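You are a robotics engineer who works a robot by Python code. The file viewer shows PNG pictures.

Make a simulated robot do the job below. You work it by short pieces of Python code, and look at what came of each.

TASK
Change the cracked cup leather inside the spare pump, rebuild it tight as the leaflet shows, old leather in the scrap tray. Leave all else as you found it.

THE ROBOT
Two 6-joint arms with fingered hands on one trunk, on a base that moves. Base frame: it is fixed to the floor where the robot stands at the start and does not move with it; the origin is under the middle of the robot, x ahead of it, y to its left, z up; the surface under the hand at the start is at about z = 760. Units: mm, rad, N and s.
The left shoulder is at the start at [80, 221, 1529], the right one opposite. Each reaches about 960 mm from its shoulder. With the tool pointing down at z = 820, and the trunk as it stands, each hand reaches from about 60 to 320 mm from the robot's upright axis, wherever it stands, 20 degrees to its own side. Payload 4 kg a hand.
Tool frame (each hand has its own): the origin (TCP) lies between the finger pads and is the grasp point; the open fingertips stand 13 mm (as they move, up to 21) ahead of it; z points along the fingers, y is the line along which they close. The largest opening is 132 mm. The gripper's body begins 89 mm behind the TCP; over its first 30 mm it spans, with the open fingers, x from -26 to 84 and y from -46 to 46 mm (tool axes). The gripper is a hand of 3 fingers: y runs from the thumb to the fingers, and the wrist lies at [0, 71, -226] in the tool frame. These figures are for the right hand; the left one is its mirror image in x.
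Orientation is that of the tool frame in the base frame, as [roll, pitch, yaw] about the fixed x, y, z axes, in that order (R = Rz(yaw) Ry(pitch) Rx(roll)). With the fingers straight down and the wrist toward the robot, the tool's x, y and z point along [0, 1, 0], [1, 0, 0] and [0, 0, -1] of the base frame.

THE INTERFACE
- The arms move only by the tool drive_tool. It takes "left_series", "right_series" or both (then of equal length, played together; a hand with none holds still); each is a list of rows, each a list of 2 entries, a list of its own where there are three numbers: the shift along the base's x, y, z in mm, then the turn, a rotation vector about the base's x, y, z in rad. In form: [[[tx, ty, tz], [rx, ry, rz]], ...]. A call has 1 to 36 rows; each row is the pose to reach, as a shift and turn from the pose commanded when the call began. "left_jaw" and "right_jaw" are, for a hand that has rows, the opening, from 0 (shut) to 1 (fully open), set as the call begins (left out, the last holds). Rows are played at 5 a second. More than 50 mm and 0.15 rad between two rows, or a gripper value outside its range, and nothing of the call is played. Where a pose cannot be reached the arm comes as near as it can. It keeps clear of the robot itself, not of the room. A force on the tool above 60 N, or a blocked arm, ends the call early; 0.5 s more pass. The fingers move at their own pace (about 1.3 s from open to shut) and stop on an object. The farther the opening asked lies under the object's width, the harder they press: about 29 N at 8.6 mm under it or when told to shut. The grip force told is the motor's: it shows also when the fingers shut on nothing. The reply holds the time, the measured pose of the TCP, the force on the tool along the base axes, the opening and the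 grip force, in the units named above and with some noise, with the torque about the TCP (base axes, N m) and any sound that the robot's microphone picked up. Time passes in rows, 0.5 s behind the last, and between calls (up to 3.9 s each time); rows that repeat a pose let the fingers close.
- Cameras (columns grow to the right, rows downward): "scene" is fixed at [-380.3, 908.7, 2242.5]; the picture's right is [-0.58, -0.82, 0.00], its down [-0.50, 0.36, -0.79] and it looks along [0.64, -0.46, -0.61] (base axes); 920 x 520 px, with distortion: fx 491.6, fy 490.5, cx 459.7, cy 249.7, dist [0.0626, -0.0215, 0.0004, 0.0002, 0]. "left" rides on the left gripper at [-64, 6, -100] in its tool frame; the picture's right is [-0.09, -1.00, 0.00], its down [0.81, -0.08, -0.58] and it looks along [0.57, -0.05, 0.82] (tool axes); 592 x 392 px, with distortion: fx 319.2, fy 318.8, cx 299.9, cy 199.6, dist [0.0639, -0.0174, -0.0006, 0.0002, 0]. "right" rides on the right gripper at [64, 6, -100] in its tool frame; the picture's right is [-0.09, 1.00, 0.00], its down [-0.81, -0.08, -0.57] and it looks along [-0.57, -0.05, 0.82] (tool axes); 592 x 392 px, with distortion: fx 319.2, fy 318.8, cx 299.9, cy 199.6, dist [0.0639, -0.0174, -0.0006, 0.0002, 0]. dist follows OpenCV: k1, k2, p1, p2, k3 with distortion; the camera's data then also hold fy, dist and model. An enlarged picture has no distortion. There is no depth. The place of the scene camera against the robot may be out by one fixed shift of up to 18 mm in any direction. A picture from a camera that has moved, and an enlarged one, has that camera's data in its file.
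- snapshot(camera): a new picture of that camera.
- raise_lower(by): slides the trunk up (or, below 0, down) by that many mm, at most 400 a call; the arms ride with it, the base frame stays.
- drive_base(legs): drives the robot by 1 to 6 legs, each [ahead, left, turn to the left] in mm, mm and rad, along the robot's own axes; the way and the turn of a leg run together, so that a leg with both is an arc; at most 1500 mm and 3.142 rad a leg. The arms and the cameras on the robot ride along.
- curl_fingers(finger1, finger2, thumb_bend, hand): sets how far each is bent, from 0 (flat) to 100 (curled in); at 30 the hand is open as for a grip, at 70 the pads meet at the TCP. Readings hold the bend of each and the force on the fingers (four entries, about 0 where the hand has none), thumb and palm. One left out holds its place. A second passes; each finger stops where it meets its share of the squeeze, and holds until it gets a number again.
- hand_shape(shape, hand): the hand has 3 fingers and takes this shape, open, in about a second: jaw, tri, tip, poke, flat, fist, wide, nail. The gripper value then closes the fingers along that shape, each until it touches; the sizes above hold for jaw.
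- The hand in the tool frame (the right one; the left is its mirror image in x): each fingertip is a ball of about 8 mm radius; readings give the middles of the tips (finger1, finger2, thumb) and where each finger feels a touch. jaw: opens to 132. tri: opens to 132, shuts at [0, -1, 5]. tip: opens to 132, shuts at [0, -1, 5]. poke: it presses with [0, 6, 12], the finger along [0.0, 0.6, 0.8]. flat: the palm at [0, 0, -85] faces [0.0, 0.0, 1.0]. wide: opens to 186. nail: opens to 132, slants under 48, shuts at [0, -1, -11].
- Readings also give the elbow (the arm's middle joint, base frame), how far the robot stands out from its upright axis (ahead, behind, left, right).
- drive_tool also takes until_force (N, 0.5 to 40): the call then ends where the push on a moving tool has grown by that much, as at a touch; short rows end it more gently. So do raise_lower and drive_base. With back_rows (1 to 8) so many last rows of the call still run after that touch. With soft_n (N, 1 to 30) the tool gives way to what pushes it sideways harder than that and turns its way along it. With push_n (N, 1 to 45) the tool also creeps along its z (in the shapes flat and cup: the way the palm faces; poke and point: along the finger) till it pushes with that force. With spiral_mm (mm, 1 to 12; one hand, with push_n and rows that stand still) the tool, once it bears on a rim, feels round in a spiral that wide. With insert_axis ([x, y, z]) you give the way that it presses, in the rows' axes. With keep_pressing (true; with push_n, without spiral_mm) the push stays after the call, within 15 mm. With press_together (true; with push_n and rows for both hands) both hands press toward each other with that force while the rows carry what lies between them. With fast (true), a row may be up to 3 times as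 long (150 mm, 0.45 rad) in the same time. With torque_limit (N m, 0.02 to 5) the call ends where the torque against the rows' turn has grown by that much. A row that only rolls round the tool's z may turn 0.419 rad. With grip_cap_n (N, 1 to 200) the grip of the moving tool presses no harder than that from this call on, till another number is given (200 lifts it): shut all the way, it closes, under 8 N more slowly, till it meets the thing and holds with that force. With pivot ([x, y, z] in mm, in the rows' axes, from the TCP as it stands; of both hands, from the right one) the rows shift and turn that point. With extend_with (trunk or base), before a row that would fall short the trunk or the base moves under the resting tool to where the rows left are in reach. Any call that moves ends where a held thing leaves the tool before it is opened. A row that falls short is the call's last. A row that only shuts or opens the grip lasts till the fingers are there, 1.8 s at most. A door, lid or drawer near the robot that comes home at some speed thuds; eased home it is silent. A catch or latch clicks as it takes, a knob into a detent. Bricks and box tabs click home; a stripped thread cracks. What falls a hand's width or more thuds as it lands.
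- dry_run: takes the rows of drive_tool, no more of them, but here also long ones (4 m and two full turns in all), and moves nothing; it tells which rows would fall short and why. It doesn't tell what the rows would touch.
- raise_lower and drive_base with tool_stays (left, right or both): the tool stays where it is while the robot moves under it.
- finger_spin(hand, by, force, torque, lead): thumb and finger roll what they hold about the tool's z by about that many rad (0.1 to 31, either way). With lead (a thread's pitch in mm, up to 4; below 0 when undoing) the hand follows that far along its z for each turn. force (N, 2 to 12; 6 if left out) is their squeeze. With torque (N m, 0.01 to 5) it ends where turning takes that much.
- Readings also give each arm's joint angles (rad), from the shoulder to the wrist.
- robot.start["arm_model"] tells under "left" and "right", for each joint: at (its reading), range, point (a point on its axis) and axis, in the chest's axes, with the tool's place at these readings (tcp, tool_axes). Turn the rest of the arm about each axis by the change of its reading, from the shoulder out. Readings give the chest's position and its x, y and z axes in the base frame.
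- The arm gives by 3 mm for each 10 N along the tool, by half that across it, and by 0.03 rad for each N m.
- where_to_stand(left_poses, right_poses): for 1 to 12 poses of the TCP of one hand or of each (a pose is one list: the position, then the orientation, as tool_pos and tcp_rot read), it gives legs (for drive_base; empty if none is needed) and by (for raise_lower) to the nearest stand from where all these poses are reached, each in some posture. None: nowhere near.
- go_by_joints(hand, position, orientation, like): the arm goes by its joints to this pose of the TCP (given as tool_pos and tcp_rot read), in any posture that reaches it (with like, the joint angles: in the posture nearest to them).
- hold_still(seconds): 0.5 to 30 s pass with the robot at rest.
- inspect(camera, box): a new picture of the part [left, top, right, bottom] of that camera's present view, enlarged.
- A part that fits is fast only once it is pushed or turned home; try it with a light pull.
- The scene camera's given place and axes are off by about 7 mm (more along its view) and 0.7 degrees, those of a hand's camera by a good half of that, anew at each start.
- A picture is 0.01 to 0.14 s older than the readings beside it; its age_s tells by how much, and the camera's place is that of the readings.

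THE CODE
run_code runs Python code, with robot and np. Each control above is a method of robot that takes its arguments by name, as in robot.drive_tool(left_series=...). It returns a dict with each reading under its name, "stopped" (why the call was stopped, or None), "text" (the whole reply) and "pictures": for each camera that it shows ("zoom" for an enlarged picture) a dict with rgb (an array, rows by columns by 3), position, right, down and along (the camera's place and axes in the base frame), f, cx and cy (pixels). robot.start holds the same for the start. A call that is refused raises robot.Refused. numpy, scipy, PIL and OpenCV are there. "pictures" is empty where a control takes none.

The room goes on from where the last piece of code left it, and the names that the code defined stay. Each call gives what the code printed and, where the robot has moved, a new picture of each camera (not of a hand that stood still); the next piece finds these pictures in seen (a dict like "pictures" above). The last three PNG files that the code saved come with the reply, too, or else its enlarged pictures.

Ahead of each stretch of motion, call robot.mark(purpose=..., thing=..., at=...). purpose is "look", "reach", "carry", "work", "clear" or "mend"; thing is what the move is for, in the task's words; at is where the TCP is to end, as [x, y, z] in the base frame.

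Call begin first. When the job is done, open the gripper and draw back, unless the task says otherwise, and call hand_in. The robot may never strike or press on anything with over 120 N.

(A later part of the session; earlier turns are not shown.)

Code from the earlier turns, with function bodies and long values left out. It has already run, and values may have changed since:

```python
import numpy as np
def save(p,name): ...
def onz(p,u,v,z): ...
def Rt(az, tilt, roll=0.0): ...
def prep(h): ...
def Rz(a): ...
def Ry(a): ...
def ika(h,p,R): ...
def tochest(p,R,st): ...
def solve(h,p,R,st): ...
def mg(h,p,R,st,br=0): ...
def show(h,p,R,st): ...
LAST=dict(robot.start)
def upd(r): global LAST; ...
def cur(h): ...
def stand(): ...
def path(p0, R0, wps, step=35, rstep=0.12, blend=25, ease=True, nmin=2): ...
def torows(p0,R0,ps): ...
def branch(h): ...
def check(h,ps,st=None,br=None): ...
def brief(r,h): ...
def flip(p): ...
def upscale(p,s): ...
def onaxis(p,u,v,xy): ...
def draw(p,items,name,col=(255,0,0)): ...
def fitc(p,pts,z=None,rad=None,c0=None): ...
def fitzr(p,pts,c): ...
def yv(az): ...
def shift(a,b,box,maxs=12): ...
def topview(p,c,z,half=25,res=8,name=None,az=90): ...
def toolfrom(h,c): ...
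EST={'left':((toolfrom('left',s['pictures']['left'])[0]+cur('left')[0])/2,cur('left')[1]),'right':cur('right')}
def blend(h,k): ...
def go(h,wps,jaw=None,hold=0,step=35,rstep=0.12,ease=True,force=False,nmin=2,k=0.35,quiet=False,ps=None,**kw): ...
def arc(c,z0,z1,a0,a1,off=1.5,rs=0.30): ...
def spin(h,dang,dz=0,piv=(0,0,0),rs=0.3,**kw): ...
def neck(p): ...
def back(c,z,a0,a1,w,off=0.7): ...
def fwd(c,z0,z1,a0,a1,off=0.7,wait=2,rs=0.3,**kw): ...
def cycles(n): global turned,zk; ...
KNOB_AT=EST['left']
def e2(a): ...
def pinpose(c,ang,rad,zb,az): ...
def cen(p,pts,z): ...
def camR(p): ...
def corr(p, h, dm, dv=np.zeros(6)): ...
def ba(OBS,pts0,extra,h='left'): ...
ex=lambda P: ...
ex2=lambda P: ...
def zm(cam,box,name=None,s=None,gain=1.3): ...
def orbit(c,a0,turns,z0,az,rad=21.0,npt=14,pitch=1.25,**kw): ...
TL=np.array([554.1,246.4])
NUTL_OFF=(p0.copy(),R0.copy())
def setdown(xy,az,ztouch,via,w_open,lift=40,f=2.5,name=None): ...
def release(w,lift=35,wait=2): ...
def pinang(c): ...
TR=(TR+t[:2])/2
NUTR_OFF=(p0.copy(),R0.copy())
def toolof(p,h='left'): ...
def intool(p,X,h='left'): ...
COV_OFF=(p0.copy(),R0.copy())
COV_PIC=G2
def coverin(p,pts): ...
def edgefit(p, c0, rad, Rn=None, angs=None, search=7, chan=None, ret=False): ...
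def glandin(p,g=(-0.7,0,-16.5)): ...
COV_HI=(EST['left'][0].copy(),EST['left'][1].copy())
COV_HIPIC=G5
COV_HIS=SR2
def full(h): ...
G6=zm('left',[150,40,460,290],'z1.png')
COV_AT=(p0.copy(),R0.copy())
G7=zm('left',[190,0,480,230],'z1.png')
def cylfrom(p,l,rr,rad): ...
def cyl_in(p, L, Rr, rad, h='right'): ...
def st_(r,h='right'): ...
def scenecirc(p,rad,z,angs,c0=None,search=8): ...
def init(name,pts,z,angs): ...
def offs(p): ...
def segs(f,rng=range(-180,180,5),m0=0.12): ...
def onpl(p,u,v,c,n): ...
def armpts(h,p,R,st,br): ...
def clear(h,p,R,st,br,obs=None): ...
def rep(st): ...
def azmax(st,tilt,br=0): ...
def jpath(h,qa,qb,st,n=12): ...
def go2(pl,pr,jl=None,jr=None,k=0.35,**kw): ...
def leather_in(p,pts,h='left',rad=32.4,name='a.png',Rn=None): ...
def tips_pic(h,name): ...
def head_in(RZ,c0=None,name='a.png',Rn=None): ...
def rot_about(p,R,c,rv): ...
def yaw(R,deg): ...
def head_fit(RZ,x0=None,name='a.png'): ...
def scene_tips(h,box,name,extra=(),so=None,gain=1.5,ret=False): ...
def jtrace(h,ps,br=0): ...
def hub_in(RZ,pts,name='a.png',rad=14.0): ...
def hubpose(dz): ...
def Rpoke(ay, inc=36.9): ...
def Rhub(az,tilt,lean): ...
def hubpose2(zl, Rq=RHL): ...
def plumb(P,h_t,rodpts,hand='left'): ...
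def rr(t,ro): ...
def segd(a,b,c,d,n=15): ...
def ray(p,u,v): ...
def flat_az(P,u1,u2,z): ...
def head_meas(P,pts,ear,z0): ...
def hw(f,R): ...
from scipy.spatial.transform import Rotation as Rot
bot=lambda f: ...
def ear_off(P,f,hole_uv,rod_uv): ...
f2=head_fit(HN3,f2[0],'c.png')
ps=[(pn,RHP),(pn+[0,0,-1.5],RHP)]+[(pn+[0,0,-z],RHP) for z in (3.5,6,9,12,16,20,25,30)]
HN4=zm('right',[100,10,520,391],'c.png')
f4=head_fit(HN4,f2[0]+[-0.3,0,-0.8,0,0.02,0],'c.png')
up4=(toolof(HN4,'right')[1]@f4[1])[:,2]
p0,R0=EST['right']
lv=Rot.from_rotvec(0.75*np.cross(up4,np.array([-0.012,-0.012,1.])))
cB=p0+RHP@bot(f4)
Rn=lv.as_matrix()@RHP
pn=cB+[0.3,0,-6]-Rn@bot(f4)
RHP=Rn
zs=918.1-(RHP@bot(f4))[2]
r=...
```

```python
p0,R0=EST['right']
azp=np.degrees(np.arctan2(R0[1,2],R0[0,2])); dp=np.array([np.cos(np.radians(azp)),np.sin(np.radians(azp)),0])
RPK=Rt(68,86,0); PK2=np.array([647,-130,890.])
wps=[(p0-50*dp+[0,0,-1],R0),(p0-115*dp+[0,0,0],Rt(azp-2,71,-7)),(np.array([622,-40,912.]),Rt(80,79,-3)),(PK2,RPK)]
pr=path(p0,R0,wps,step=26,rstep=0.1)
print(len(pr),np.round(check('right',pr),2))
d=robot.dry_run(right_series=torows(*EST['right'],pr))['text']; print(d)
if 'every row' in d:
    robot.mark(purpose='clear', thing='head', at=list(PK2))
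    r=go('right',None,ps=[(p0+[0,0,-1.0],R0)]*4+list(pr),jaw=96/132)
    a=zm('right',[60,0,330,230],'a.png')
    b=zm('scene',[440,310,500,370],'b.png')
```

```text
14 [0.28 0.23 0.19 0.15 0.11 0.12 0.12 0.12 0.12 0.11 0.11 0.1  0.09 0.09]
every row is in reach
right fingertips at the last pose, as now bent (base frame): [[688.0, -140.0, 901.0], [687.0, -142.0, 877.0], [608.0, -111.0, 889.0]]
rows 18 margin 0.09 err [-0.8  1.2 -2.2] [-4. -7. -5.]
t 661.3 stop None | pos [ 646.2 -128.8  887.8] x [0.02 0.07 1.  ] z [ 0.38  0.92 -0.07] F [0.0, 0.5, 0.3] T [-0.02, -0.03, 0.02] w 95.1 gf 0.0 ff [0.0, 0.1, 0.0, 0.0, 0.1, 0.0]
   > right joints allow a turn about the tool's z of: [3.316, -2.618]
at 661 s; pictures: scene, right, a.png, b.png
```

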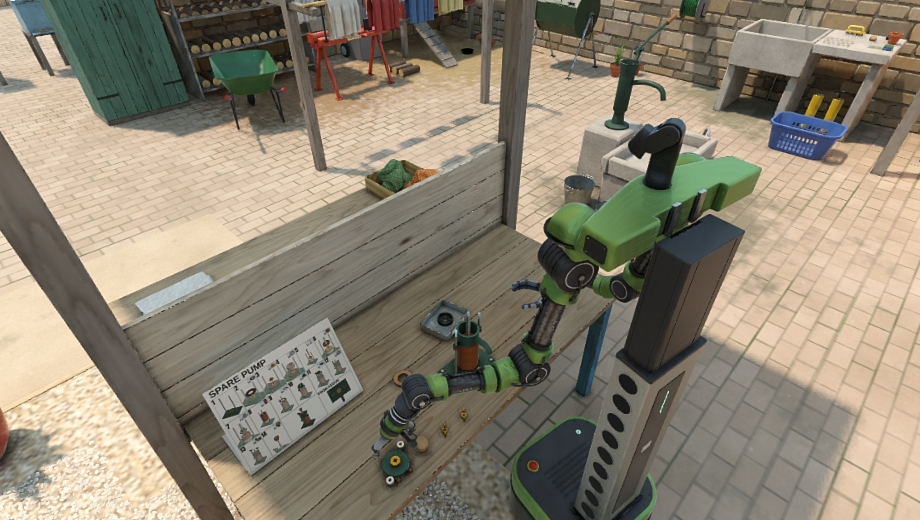

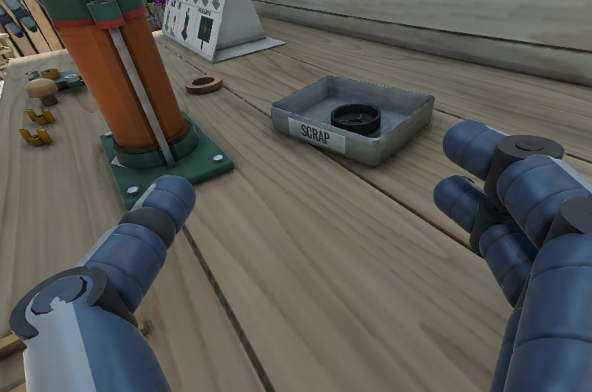

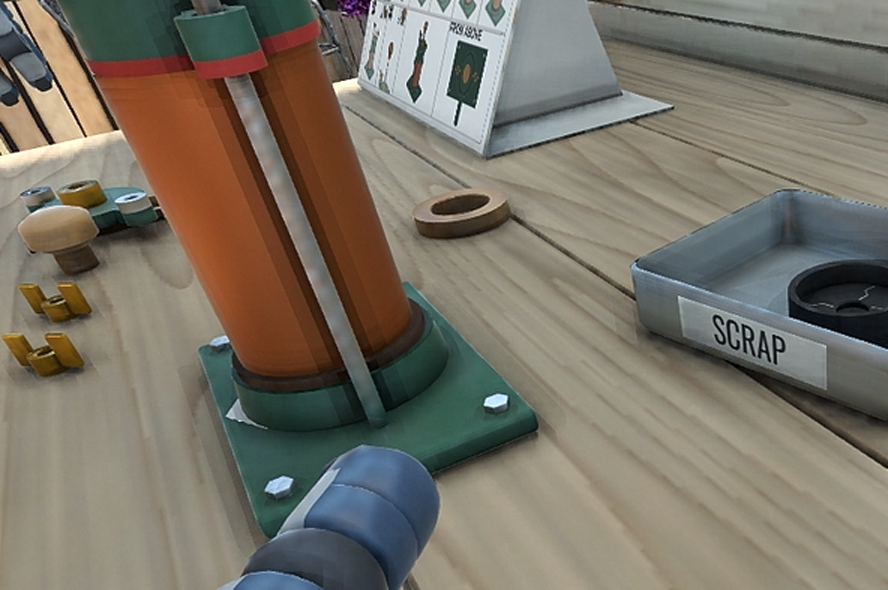

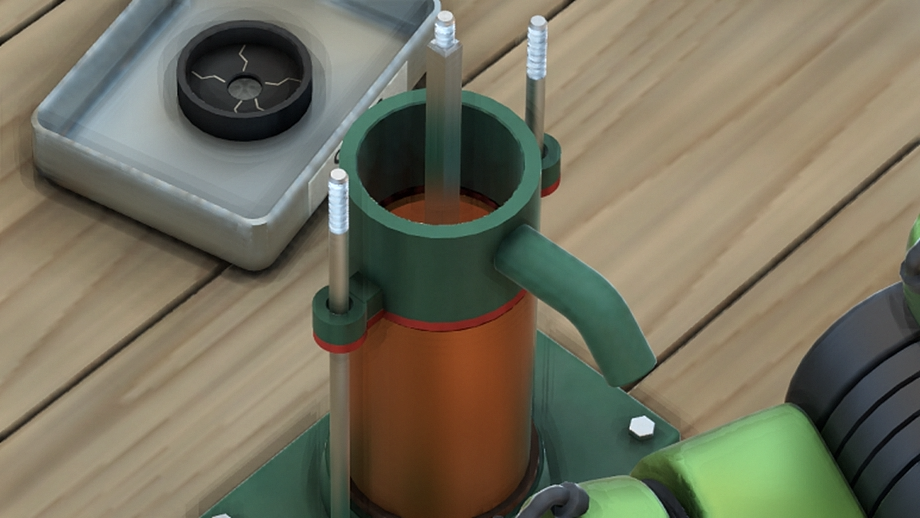

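```python
st=stand(); print(st, LAST['robot x, y, heading'])
for s_ in [(171,-110,0,1583),(90,-55,0,1583),(6,0,0,1583)]:
    print(s_, round(float(mg('left',EST['left'][0],EST['left'][1],s_,0)),2), round(float(mg('left',*COV_AT,s_,0)),2), round(float(mg('left',*COV_HI,s_,0)),2), round(float(mg('left',*COV_OFF,s_,0)),2))
print(COV_HI, COV_OFF)
```

```text
(171.5, -110.1, np.float64(0.001799998056003779), 1442.0) [166.8, -110.0, 0.001]
(171, -110, 0, 1583) 0.48 -1.0 0.35 0.63
(90, -55, 0, 1583) 0.79 0.01 0.51 0.76
(6, 0, 0, 1583) 0.76 -0.14 0.49 0.74
(array([ 565.91,  187.88, 1078.97]), array([[ 0.74, -0.67,  0.  ],
       [-0.67, -0.74, -0.  ],
       [ 0.  , -0.  , -1.  ]])) (array([565.31, 188.4 , 976.36]), array([[ 0.74, -0.67,  0.  ],
       [-0.67, -0.74, -0.  ],
       [ 0.  , -0.  , -1.  ]]))
at 661 s; pictures: none, as the robot has not moved
```

```python
poses={'covAT':COV_AT,'covHI':COV_HI,'nL':(np.array([395,405,772.]),Rt(-25,0,0)),'nR':(np.array([406,322,772.]),Rt(-25,0,0)),'kn':(np.array([390,495,791.]),Rt(-20,0,0))}
def azrange(P,s_,m0=0.1):
    ok=[az for az in range(-150,120,5) if mg('left',np.array(P,float),Rt(az,0,0),s_,0)>m0]
    out=[];
    for az in ok:
        if out and az-out[-1][1]==5: out[-1][1]=az
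        else: out.append([az,az])
    return out
for s_ in [(6,0,0,1529),(6,0,0,1560),(6,0,0,1583),(90,-55,0,1545),(90,-55,0,1570),(171,-110,0,1529),(171,-110,0,1550),(90,-110,0,1540),(60,0,0,1570)]:
    print(s_,{k:round(float(mg('left',*v,s_,0)),2) for k,v in poses.items()})
    print('     TL',azrange([*TL[:2],1002],s_),'TR',azrange([*TR[:2],1002],s_),'knob',azrange([565,190,1075],s_))
print(NUTL_OFF,NUTR_OFF,KNOB_AT)
```

```text
(6, 0, 0, 1529) {'covAT': 0.46, 'covHI': 0.37, 'nL': 0.86, 'nR': 0.89, 'kn': 0.77}
     TL [[-150, -100], [-75, 5]] TR [[-150, -115], [-85, -5]] knob [[-150, -110], [-80, -15]]
(6, 0, 0, 1560) {'covAT': 0.23, 'covHI': 0.44, 'nL': 0.71, 'nR': 0.74, 'kn': 0.66}
     TL [[-150, -100], [-75, 15]] TR [[-150, -115], [-85, 5]] knob [[-150, -110], [-80, -10]]
(6, 0, 0, 1583) {'covAT': -0.14, 'covHI': 0.49, 'nL': 0.57, 'nR': 0.61, 'kn': 0.53}
     TL [[-150, -100], [-75, 20]] TR [[-150, -115], [-85, 10]] knob [[-150, -110], [-80, -5]]
(90, -55, 0, 1545) {'covAT': 0.4, 'covHI': 0.41, 'nL': 0.62, 'nR': 0.88, 'kn': 0.4}
     TL [[-150, -90], [-65, 10]] TR [[-150, -110], [-80, -5]] knob [[-150, -100], [-70, -10]]
(90, -55, 0, 1570) {'covAT': 0.19, 'covHI': 0.47, 'nL': 0.71, 'nR': 0.85, 'kn': 0.47}
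     TL [[-150, -90], [-65, 15]] TR [[-150, -105], [-80, 0]] knob [[-150, -100], [-70, -5]]
(171, -110, 0, 1529) {'covAT': 0.23, 'covHI': 0.23, 'nL': -0.07, 'nR': 0.4, 'kn': -0.12}
     TL [[-150, -80], [-55, 20]] TR [[-150, -100], [-75, -5]] knob [[-145, -90], [-60, -10]]
(171, -110, 0, 1550) {'covAT': 0.26, 'covHI': 0.28, 'nL': -0.06, 'nR': 0.45, 'kn': -0.12}
     TL [[-150, -80], [-55, 20]] TR [[-150, -100], [-75, 0]] knob [[-150, -90], [-60, -5]]
(90, -110, 0, 1540) {'covAT': 0.09, 'covHI': 0.46, 'nL': 0.39, 'nR': 0.77, 'kn': 0.25}
     TL [[-150, -85], [-55, 20]] TR [[-150, -100], [-75, 5]] knob [[-150, -95], [-65, -5]]
(60, 0, 0, 1570) {'covAT': 0.36, 'covHI': 0.42, 'nL': 0.78, 'nR': 0.82, 'kn': 0.74}
     TL [[-150, -100], [-75, 10]] TR [[-150, -115], [-90, 0]] knob [[-150, -110], [-80, -10]]
(array([ 555.09,  247.4 , 1001.78]), array([[ 0.41, -0.91,  0.  ],
       [-0.91, -0.41, -0.  ],
       [ 0.  , -0.  , -1.  ]])) (array([ 577.89,  133.61, 1002.  ]), array([[ 0.42, -0.91,  0.  ],
       [-0.91, -0.42,  0.  ],
       [-0.  , -0.  , -1.  ]])) (array([389.8, 495. , 791.5]), array([[ 0.94, -0.34, -0.01],
       [-0.34, -0.94, -0.  ],
       [-0.01,  0.  , -1.  ]]))
at 661 s; pictures: none, as the robot has not moved
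```

```python
for s_ in [(171,-110,0,1578),(130,-75,0,1578),(90,-40,0,1578),(45,0,0,1578)]:
    print(s_, round(float(mg('left',*EST['left'],s_,0)),2), round(float(mg('right',EST['right'][0]+[0,0,136],EST['right'][1],s_,0)),2), round(float(mg('right',EST['right'][0],EST['right'][1],s_,0)),2), np.round(solve('right',EST['right'][0]+[0,0,136],EST['right'][1],s_)[0],2))
s_=(45,0,0,1578); print({k:round(float(mg('left',*v,s_,0)),2) for k,v in poses.items()})
print(LAST['right_joint angles'])
```

```text
(171, -110, 0, 1578) 0.48 0.1 -1.0 [ 0.08  0.12  0.    1.05  1.35 -1.91 -0.41]
(130, -75, 0, 1578) 0.66 0.05 -1.0 [ 0.16  0.27  0.    0.84  1.29 -1.96 -0.49]
(90, -40, 0, 1578) 0.83 0.01 -1.0 [ 0.22  0.5   0.    0.46  1.2  -1.96 -0.66]
Traceback (most recent call last):
  File "code274", line 3, in <module>
    print(s_, round(float(mg('left',*EST['left'],s_,0)),2), round(float(mg('right',EST['right'][0]+[0,0,136],EST['right'][1],s_,0)),2), round(float(mg('right',EST['right'][0],EST['right'][1],s_,0)),2), np.round(solve('right',EST['right'][0]+[0,0,136],EST['right'][1],s_)[0],2))
                                                                                                                                                                                                                   ~~~~~~~~~~~~~~~~~~~~~~~~~~~~~~~~~~~~~~~~~~~~~~~~~~~~~~~~~~~^^^
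IndexError: list index out of range
at 661 s; pictures: none, as the robot has not moved
```

```python
robot.mark(purpose='reach', thing='cover', at=list(COV_AT[0]))
r=upd(robot.raise_lower(by=136,tool_stays='left')); print(r['stopped'],cur('left')[0],cur('right')[0],stand())
r=upd(robot.drive_base(legs=[[-127,110,0]],tool_stays='left')); print(r['stopped'],cur('left')[0],cur('right')[0],stand(),r['robot x, y, heading'])
for h in ('left','right'): EST[h]=cur(h)
st=stand()
a=zm('left',[180,0,460,180],'a.png')
```

```text
None [399.1 589.1 878. ] [ 645.1 -129.4 1023.4] (171.4, -110.0, np.float64(0.0018999977136716188), 1578.4)
None [397.2 588.  878.3] [ 518.7  -18.8 1024. ] (44.5, -1.6, np.float64(0.001799998056003779), 1578.0) [44.4, -1.3, 0.003]
at 668 s; pictures: scene, right, a.png
```

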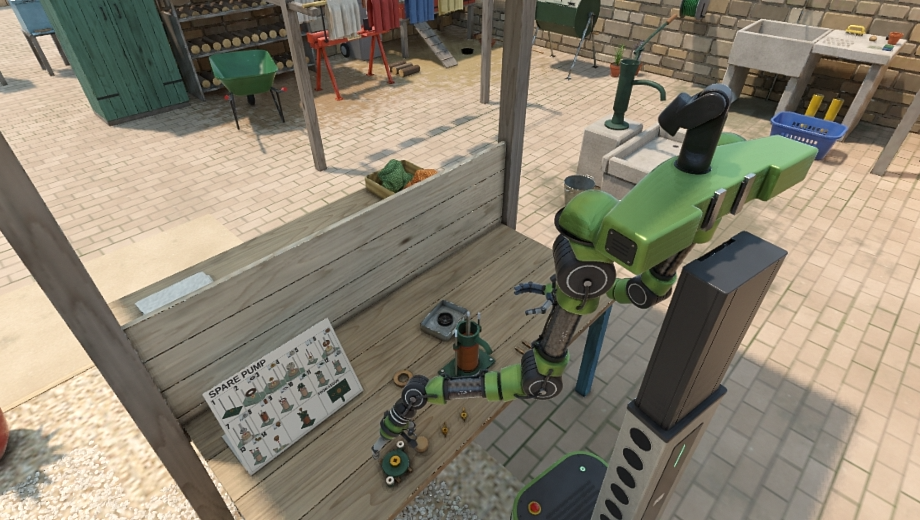

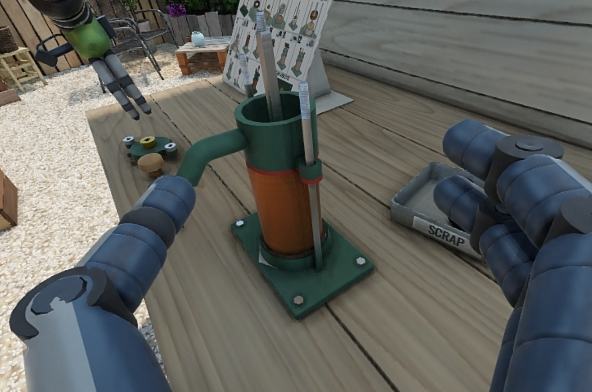

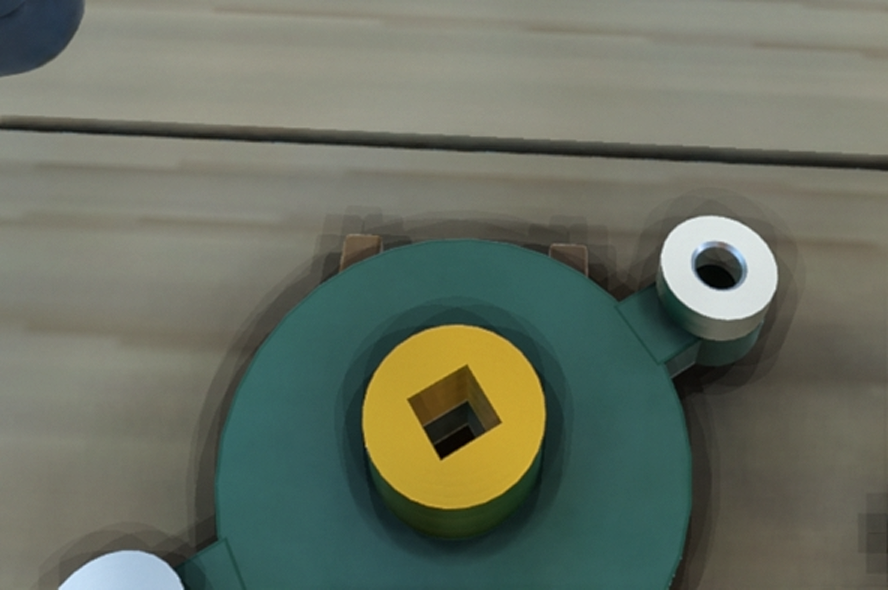

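```python
COVPRE=a
save(COV_PIC,'a.png'); save(COV_HIPIC,'b.png'); save(COV_HIS,'c.png')
for n in ('COV_PIC','COV_HIPIC','G4','G5','G6','G7','G3'):
    P=globals()[n]; tp,tR=toolof(P,'left'); print(n,np.round(tp,1),np.round(tR[:,0],3),P['rgb'].shape,P['f'],P['cx'],P['cy'])
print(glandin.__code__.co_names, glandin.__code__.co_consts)
```

```text
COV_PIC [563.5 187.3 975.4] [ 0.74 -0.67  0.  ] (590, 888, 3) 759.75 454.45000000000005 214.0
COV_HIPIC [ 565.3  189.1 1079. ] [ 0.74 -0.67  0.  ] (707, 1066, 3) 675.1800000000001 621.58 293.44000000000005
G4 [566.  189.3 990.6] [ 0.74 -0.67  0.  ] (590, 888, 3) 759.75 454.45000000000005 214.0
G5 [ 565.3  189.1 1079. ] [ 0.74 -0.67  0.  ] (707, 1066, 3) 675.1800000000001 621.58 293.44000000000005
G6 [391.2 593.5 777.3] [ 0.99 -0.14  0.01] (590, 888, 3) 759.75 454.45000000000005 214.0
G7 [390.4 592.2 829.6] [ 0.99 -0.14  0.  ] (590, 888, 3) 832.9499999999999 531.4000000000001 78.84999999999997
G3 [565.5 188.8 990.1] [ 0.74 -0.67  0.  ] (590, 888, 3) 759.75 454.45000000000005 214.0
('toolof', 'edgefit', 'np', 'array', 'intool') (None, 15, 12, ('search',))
at 668 s; pictures: a.png, b.png, c.png
```

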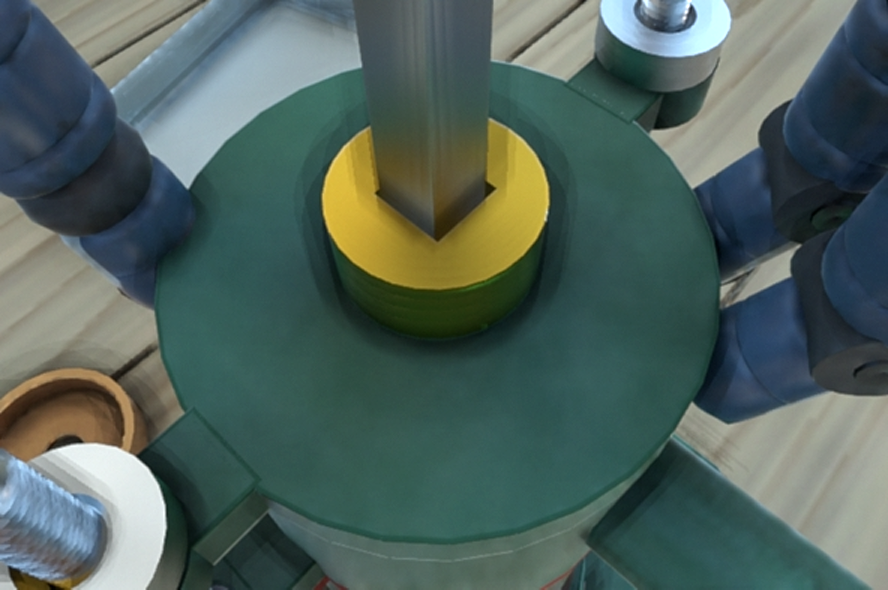

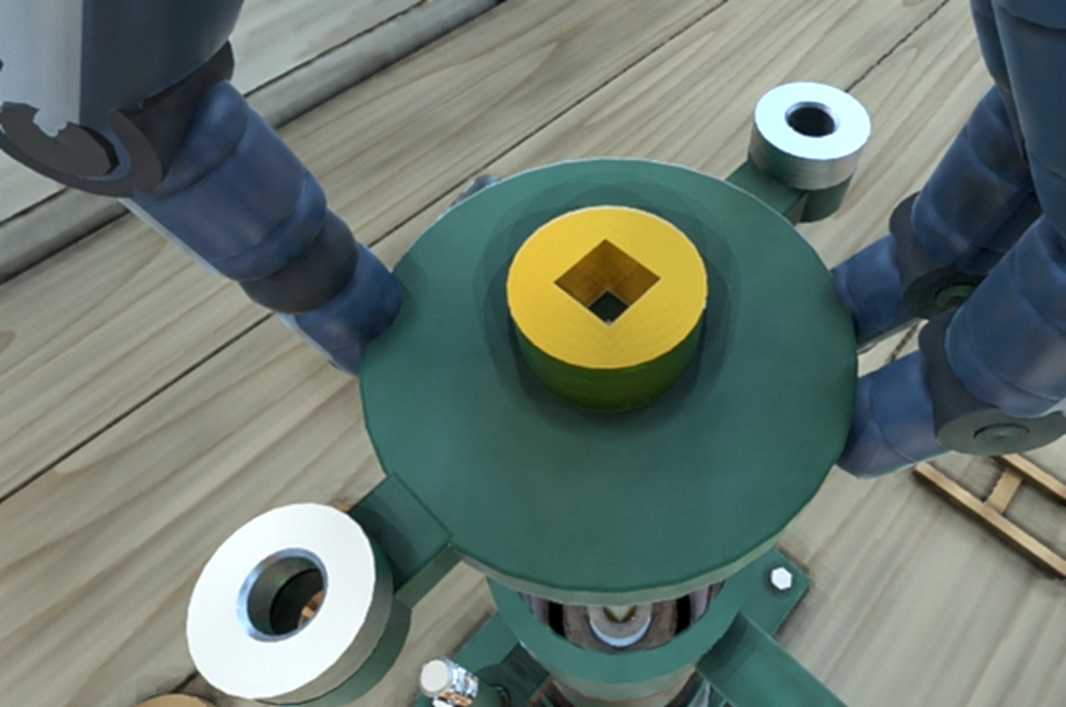

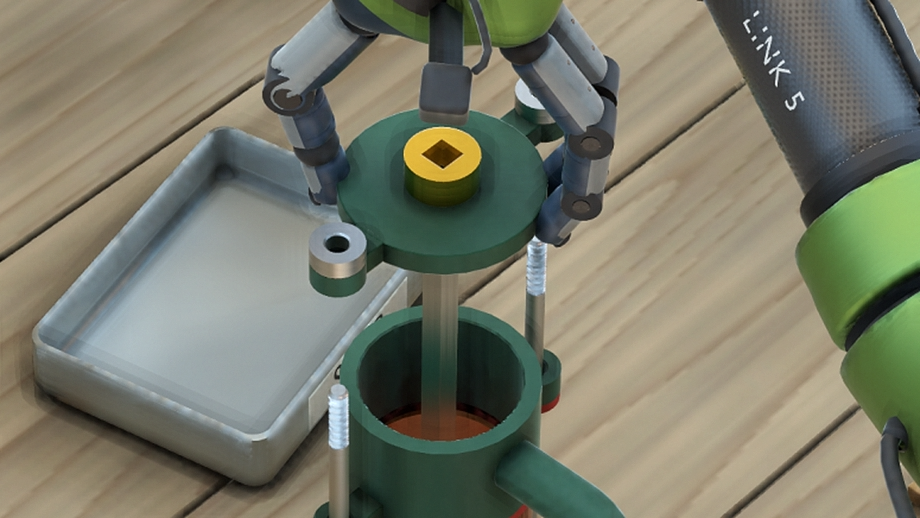

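```python
gl=fitc(COVPRE,[(362,418),(385,480),(450,509),(520,482),(546,415),(520,350),(455,324),(388,352)],z=794.3); print('gland now',gl)
sq=[np.array(onz(COVPRE,u,v,794.3)) for u,v in [(407,399),(468,365),(502,424),(440,460)]]
print('square az',[round(float(np.degrees(np.arctan2(*(sq[(i+1)%4]-sq[i])[[1,0]]))),1) for i in range(4)])
w=np.array(onz(COVPRE,719,266,786.3)); print('washer',w, np.degrees(np.arctan2(*(w[:2]-gl[0][:2])[[1,0]])), np.linalg.norm(w[:2]-gl[0][:2]))
print('in G6',glandin(G6),'in COV_PIC',glandin(COV_PIC), 'HI',glandin(COV_HIPIC))
save(G6,'a.png'); save(G7,'b.png')
```

```text
gland now (array([388.37, 592.27,  15.02]), np.float64(0.22))
square az [-46.5, -136.6, 133.0, 44.3]
washer [429.94 551.15 786.3 ] -44.68650692115073 58.47434429775287
in G6 (array([ -1.9 ,  -0.11, -16.14]), 0.19) in COV_PIC (array([ -1.36,  -0.4 , -18.09]), 0.16) HI (array([ -2.01,  -0.02, -17.16]), 0.23)
at 668 s; pictures: a.png, b.png
```

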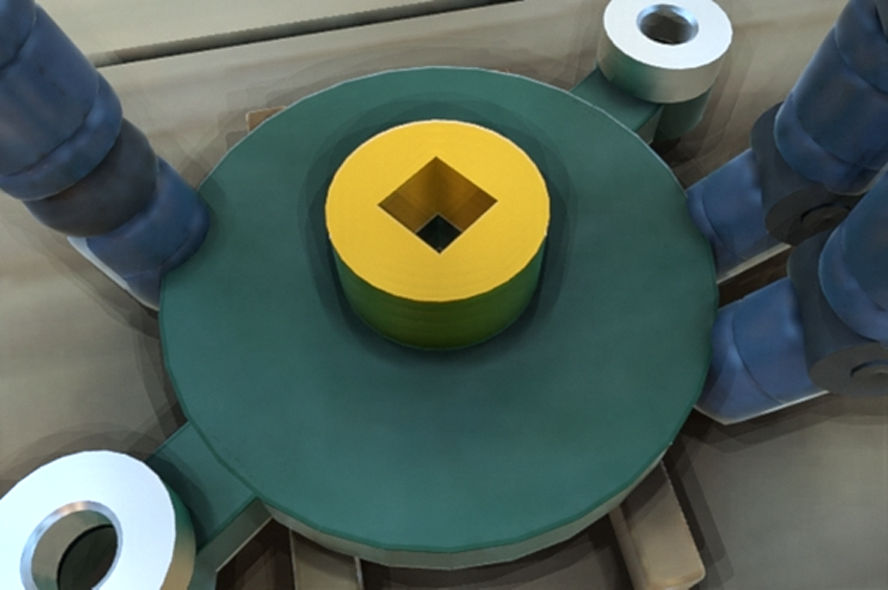

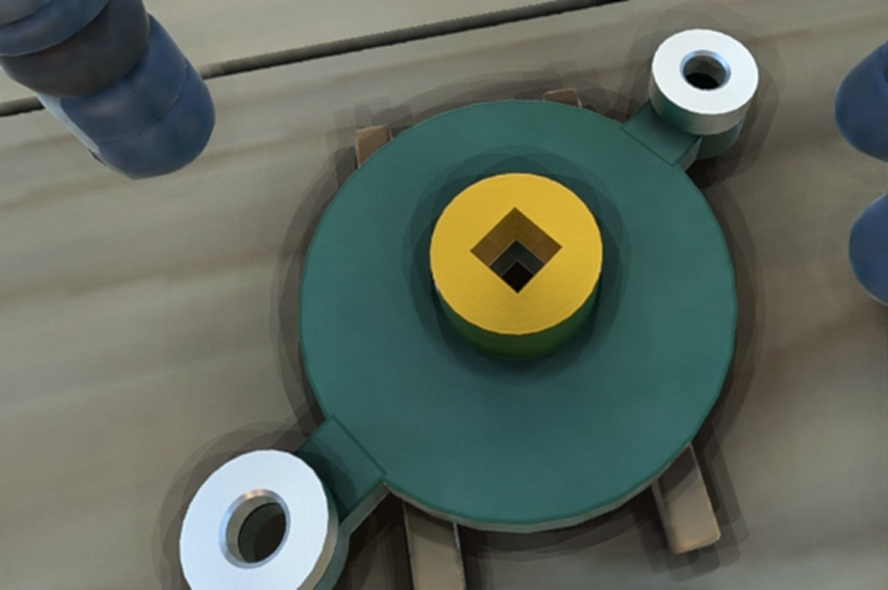

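```python
RC_=Rt(-8,0,0); CG=np.array([390.4,592.1,777.6])
pl=path(*EST['left'],[(CG+[1,0,48],Rt(-6,2,0)),(CG+[0,0,25],RC_),(CG,RC_)],step=18,rstep=0.1)
print(np.round(check('left',pl),2)); d=robot.dry_run(left_series=torows(*EST['left'],pl))['text']; print(d)
robot.mark(purpose='reach', thing='cover', at=list(CG))
r=go('left',None,ps=pl,jaw=94/132)
boxC=None
for bx in ([170,20,430,300],):
    a=zm('left',[110,10,490,300],'a.png')
print(glandin(a), stand())
```

```text
[0.83 0.75 0.65 0.55 0.43 0.3  0.22]
every row is in reach
left fingertips at the last pose, as now bent (base frame): [[372.0, 537.0, 773.0], [396.0, 534.0, 773.0], [400.0, 651.0, 774.0]]
rows 7 margin 0.22 err [ 0.3 -0.4 -0.6] [ 3. -0.  5.]
t 669.7 stop None | pos [390.7 591.7 777. ] x [ 0.99 -0.14  0.  ] z [ 0.  0. -1.] F [-0.4, 1.0, -0.9] T [0.0, 0.01, 0.03] w 94.3 gf 0.0 ff [0.0, 0.1, 0.0, 0.1, 0.0, 0.0]
   > left joints allow a turn about the tool's z of: [0.175, -0.698]
(array([ -1.52,   0.34, -15.18]), 0.16) (45.0, -1.8, np.float64(0.001799998056003779), 1578.6)
at 670 s; pictures: scene, left, a.png
```

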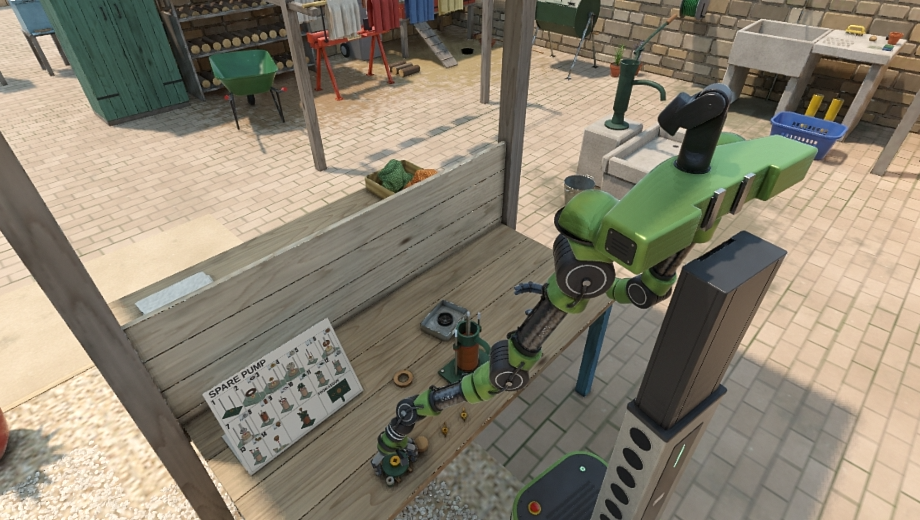

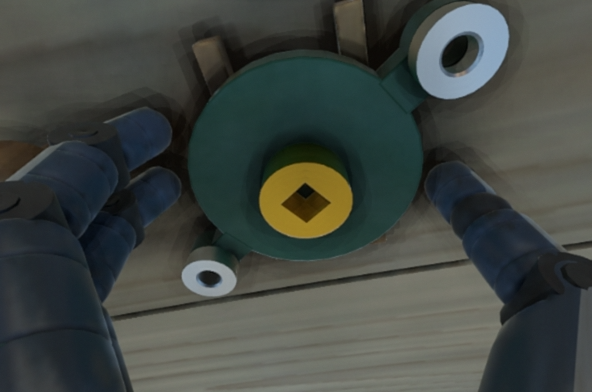

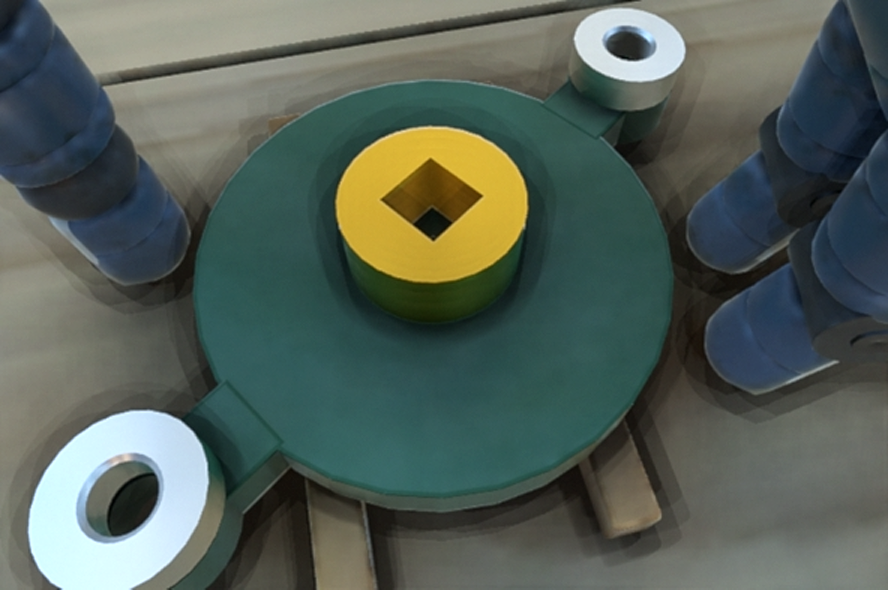

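```python
p0,R0=EST['left']
t=p0+R0@np.array([-0.6,0,2.2])
r=go('left',None,ps=[(t,RC_)]*5,jaw=69/132,grip_cap_n=8); st_(r,'left')
r=go('left',None,ps=[(EST['left'][0],RC_)]*3,jaw=63/132,grip_cap_n=15); st_(r,'left')
CG0=zm('left',[110,10,530,310],'a.png'); print(glandin(CG0))
```

```text
rows 5 margin 0.20 err [1.09 1.26 1.61] [ 3. -0.  5.]
t 670.8 stop None | pos [391.  593.3 776.8] x [ 0.99 -0.14  0.  ] z [ 0.  0. -1.] F [0.5, 2.1, 0.3] T [-0.01, 0.0, 0.0] w 75.5 gf 7.8 ff [3.6, 3.0, 0.1, 0.0, 8.2, 0.0]
   > left joints allow a turn about the tool's z of: [0.175, -0.524]
   tips [[-12.3, 46.4, 5.4], [12.6, 44.4, 5.3], [-0.5, -45.8, 4.3]] mean [0.22, 0.82, 0.23]
rows 3 margin 0.20 err [1.01 0.72 0.65] [-1.  2. -3.]
t 672.1 stop None | pos [391.3 593.2 776.4] x [ 0.99 -0.14 -0.  ] z [-0. -0. -1.] F [0.3, 1.3, 0.4] T [-0.03, 0.02, 0.03] w 73.3 gf 15.4 ff [7.1, 6.3, 0.0, 0.1, 14.3, 0.1]
   > left joints allow a turn about the tool's z of: [0.175, -0.524]
   tips [[-12.3, 46.4, 5.4], [12.6, 44.4, 5.3], [-0.5, -45.8, 4.3]] mean [-0.12, 0.36, -0.05]
(array([ -1.64,   1.29, -17.23]), 0.15)
at 672 s; pictures: scene, left, a.png
```

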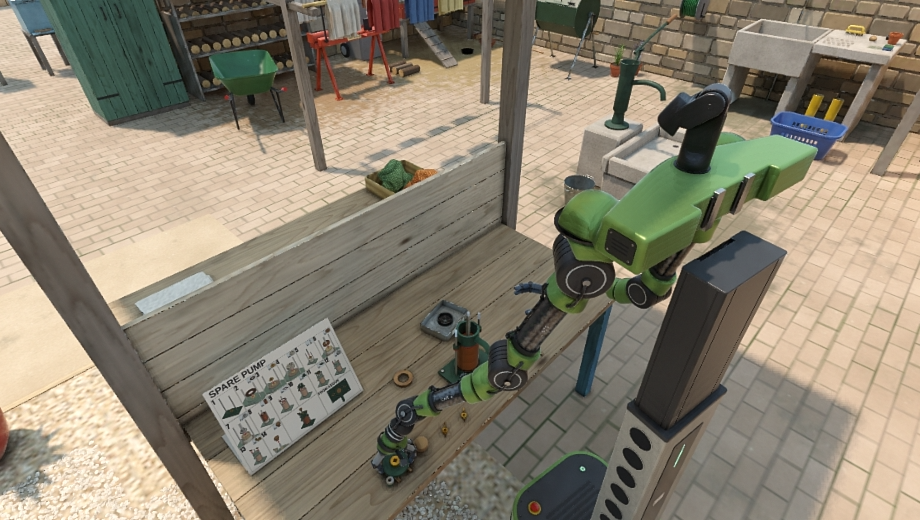

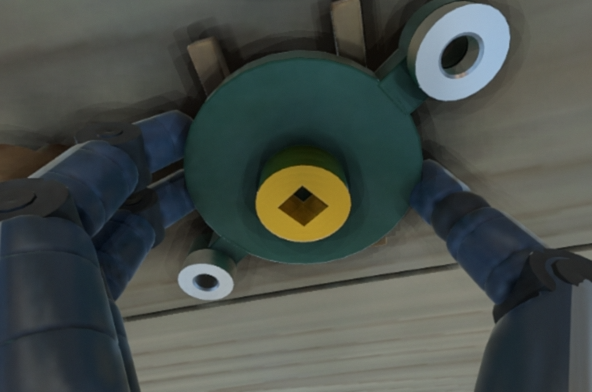

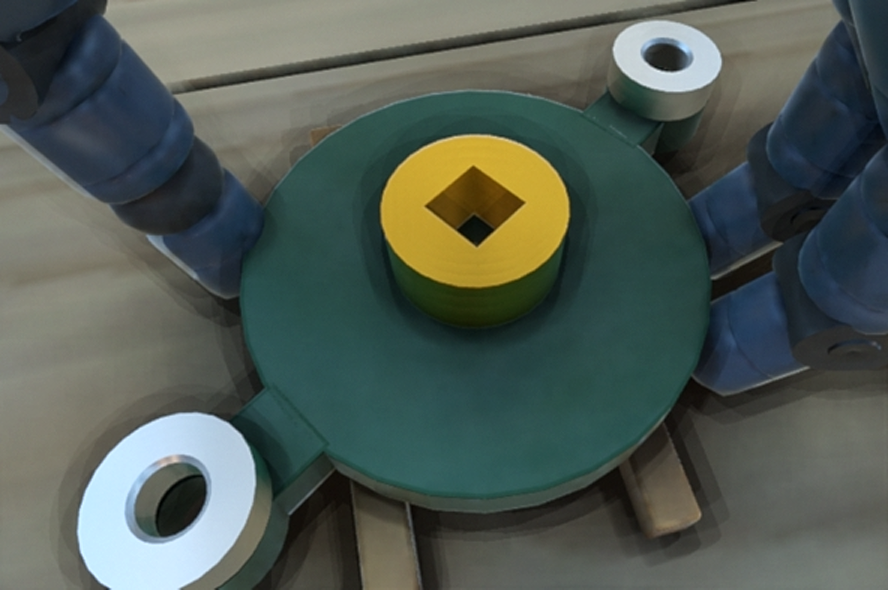

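```python
p0,R0=EST['left']
robot.mark(purpose='carry', thing='cover with the two washers', at=list(COV_OFF[0]))
r=go('left',[(p0+[0,0,36],RC_)],step=9,hold=1)
CG1=zm('left',[110,10,530,310],'a.png'); print(glandin(CG1))
for bx in ([380,130,575,290],[600,15,725,125],[75,410,275,588]): print(shift(CG0,CG1,bx))
b=zm('left',[400,0,520,110],'b.png')
c=zm('left',[165,230,255,310],'c.png')
```

```text
rows 6 margin 0.25 err [0.46 1.27 0.82] [-1.  2. -5.]
t 673.4 stop None | pos [391.1 594.  812.8] x [ 0.99 -0.14 -0.  ] z [-0. -0. -1.] F [0.5, 0.1, -4.9] T [-0.04, -0.03, 0.03] w 73.3 gf 15.3 ff [7.3, 6.4, 0.0, 0.1, 13.8, 0.0]
   > left joints allow a turn about the tool's z of: [0.349, -1.222]
(array([ -1.84,   1.38, -16.96]), 0.13)
(array([0.47, 1.94]), 0.992)
(array([0.64, 1.59]), 0.955)
(array([1.53, 0.98]), 0.981)
at 673 s; pictures: scene, left, a.png, b.png, c.png
```

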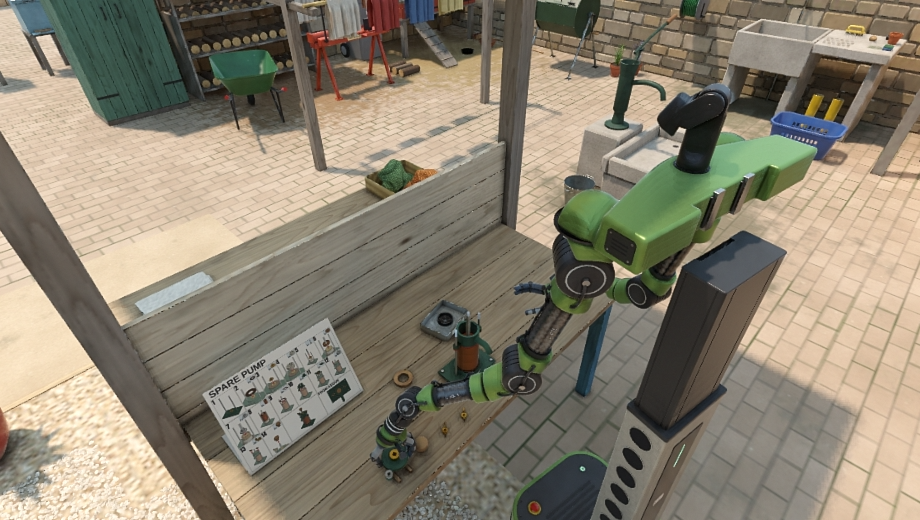

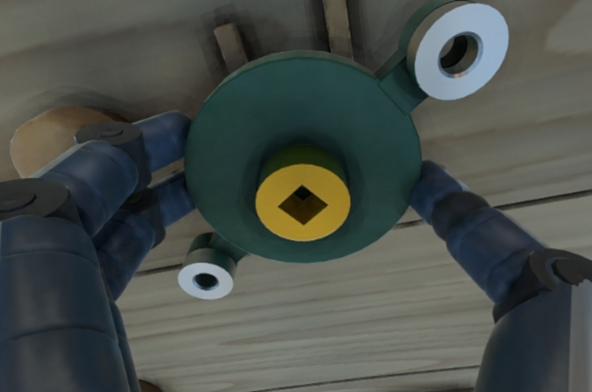

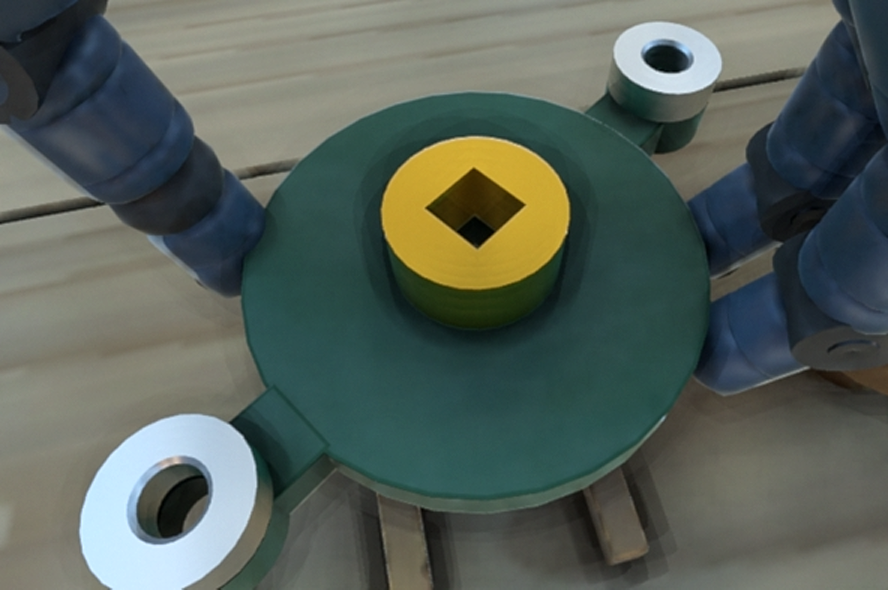

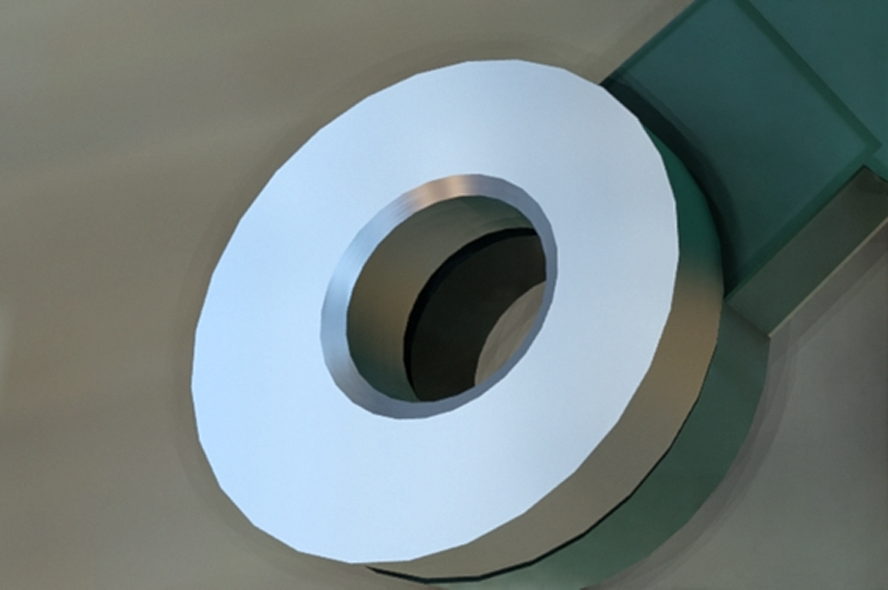

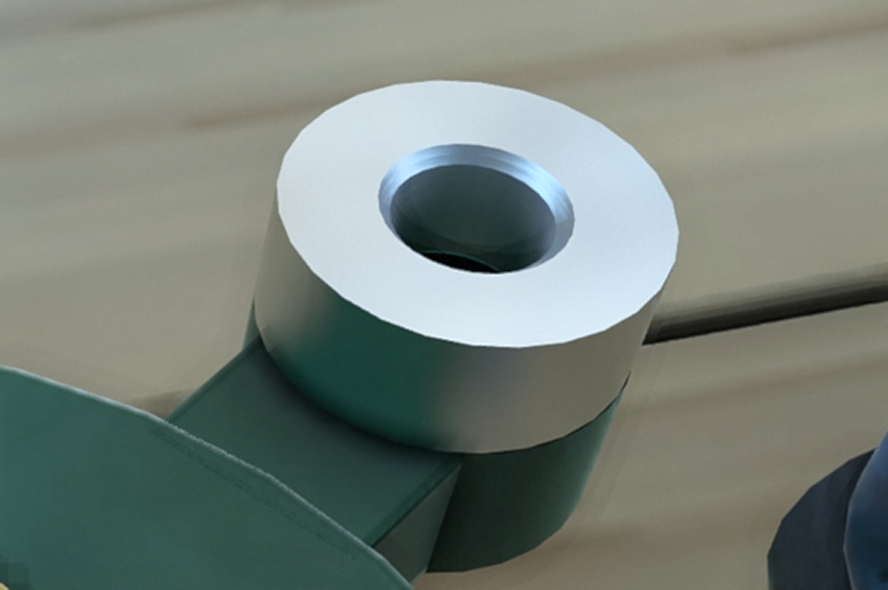

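```python
a=zm('right',[225,0,335,130],'a.png')
b=zm('scene',[452,304,488,336],'b.png')
def ear_az(P,far,near,zt=-9.2):
    tp,tR=toolof(P,'left'); z=tp[2]-zt
    F=np.array(onz(P,*far,z)); N=np.array(onz(P,*near,z)); Ft=tR.T@(F-tp); Nt=tR.T@(N-tp)
    return np.round(Ft,2),np.round(Nt,2),round(float(np.linalg.norm(F-N)),1),round(float(np.degrees(np.arctan2(*(Ft-Nt)[[1,0]]))),2),np.round((Ft+Nt)/2,2)
print(ear_az(COV_HIPIC,(811,118),(283,594),-9.2)); print(ear_az(CG1,(667,56),(170,500),-9.0))
```

```text
(array([46.92, 35.49, -9.11]), array([-47.63, -35.64,  -9.29]), 118.3, 36.96, array([-0.36, -0.07, -9.2 ]))
(array([46.35, 37.24, -8.94]), array([-47.36, -34.69,  -9.06]), 118.1, 37.51, array([-0.51,  1.27, -9.  ]))
at 673 s; pictures: a.png, b.png
```

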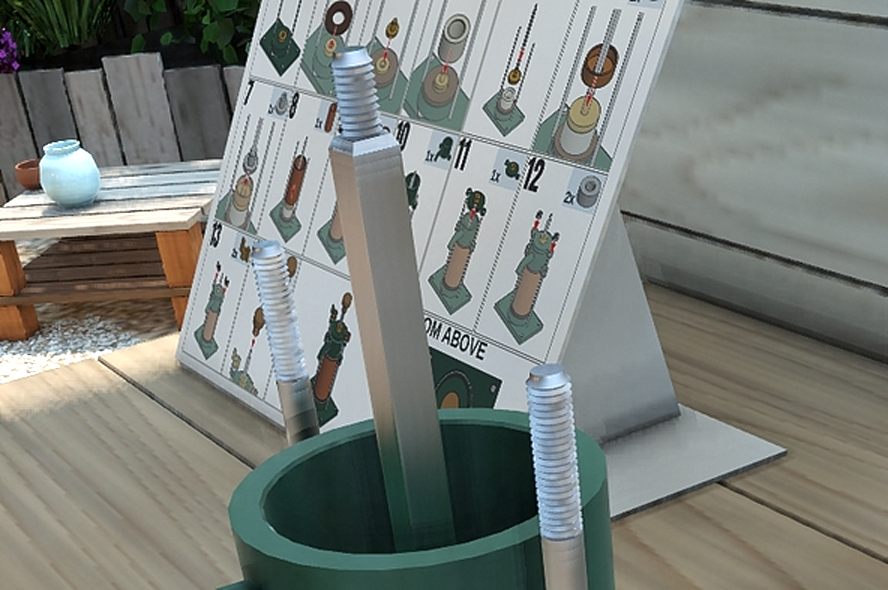

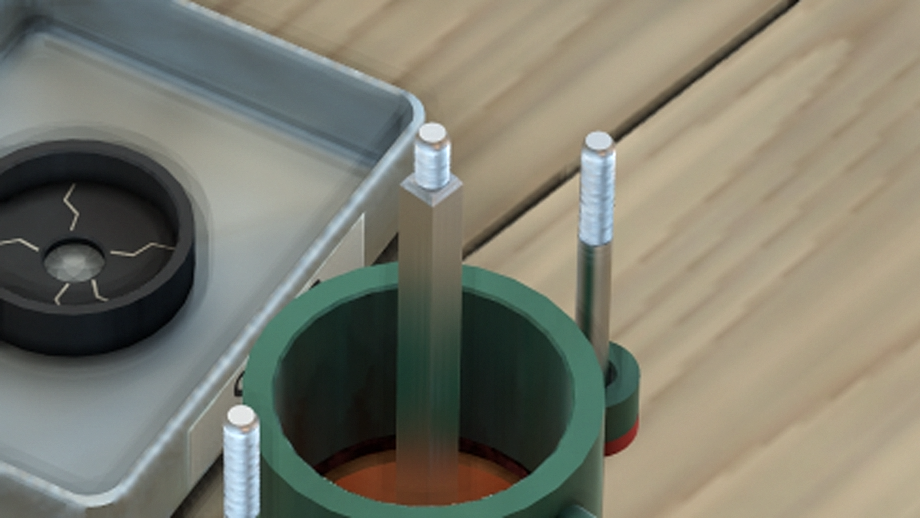

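```python
def tri2(obs):
    A=np.zeros((3,3)); B=np.zeros(3)
    for P,u,v in obs:
        o,d=ray(P,u,v); M=np.eye(3)-np.outer(d,d); A+=M; B+=M@o
    return np.linalg.solve(A,B)
tl=tri2([(a,266,246),(b,240,414)]); tr=tri2([(a,546,371),(b,598,140)]); tp_=tri2([(a,352,52),(b,432,132)])
print(tl,tr,tp_,'tip-mid',tp_-(tl+tr)/2)
sl=np.array(onz(b,240,414,1006.5)); sr=np.array(onz(b,598,140,1006.5)); s3=np.array(onz(b,432,132,1051)); print('scene only',s3-(sl+sr)/2)
q=[np.array(onz(b,u,v,1035.5)) for u,v in [(400,186),(433,207),(463,184)]]
print('flats',[round(float(np.degrees(np.arctan2(*(q[i+1]-q[i])[[1,0]]))),1) for i in range(2)], np.degrees(np.arctan2(*(sl-sr)[[1,0]])))
print('faces px',331,357,402)
```

```text
[ 561.47  254.82 1006.46] [ 583.34  140.36 1006.12] [ 571.73  196.37 1051.04] tip-mid [-0.67 -1.22 44.76]
scene only [-0.94 -1.35 44.5 ]
flats [-167.2, -79.0] 100.66910454554264
faces px 331 357 402
at 673 s; pictures: none, as the robot has not moved
```

```python
RCP=Rt(-41.5,0,0); CH=np.array([566.1,188.0,1066.])
wps=[(np.array([400,570,930.]),Rt(-12,0,0)),(np.array([480,380,1065.]),Rt(-27,0,0)),(np.array([555,215,1085.]),Rt(-40,0,0)),(CH+[0,0,12],RCP),(CH,RCP)]
pl=path(*EST['left'],wps,step=24,rstep=0.06)
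print(len(pl),np.round(check('left',pl),2)); print([tuple(np.round(p).astype(int)) for p,R in pl[-8:]])
d=robot.dry_run(left_series=torows(*EST['left'],pl))['text']; print(d)
if 'every row' in d:
    r=go('left',None,ps=list(pl)+[pl[-1]])
    CG2=zm('left',[110,10,530,310],'a.png'); print(glandin(CG2))
    b=zm('right',[215,0,345,130],'b.png')
    c=zm('scene',[450,294,490,330],'c.png')
```

```text
26 [0.57 0.71 0.67 0.61 0.57 0.54 0.54 0.55 0.55 0.56 0.57 0.58 0.58 0.59 0.57 0.54 0.54 0.53 0.51 0.49 0.47 0.46 0.44 0.44 0.44 0.47]
[(np.int64(509), np.int64(316), np.int64(1073)), (np.int64(519), np.int64(295), np.int64(1075)), (np.int64(529), np.int64(273), np.int64(1078)), (np.int64(538), np.int64(252), np.int64(1081)), (np.int64(548), np.int64(230), np.int64(1083)), (np.int64(557), np.int64(209), np.int64(1083)), (np.int64(566), np.int64(188), np.int64(1078)), (np.int64(566), np.int64(188), np.int64(1066))]
every row is in reach
left fingertips at the last pose, as now bent (base frame): [[527.0, 161.0, 1061.0], [546.0, 146.0, 1061.0], [597.0, 222.0, 1062.0]]
rows 27 margin 0.44 err [ 2.1 -1.6  1.4] [ 3. -0.  0.]
t 679.2 stop None | pos [ 568.2  186.4 1067.4] x [ 0.75 -0.66 -0.  ] z [ 0.  0. -1.] F [0.8, 0.3, -5.8] T [0.0, -0.02, -0.01] w 73.0 gf 14.9 ff [7.5, 6.3, 0.0, 0.0, 13.6, 0.0]
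   > left joints allow a turn about the tool's z of: [0.698, -0.698]
(array([ -2.37,   1.4 , -16.03]), 0.22)
at 679 s; pictures: scene, left, a.png, b.png, c.png
```

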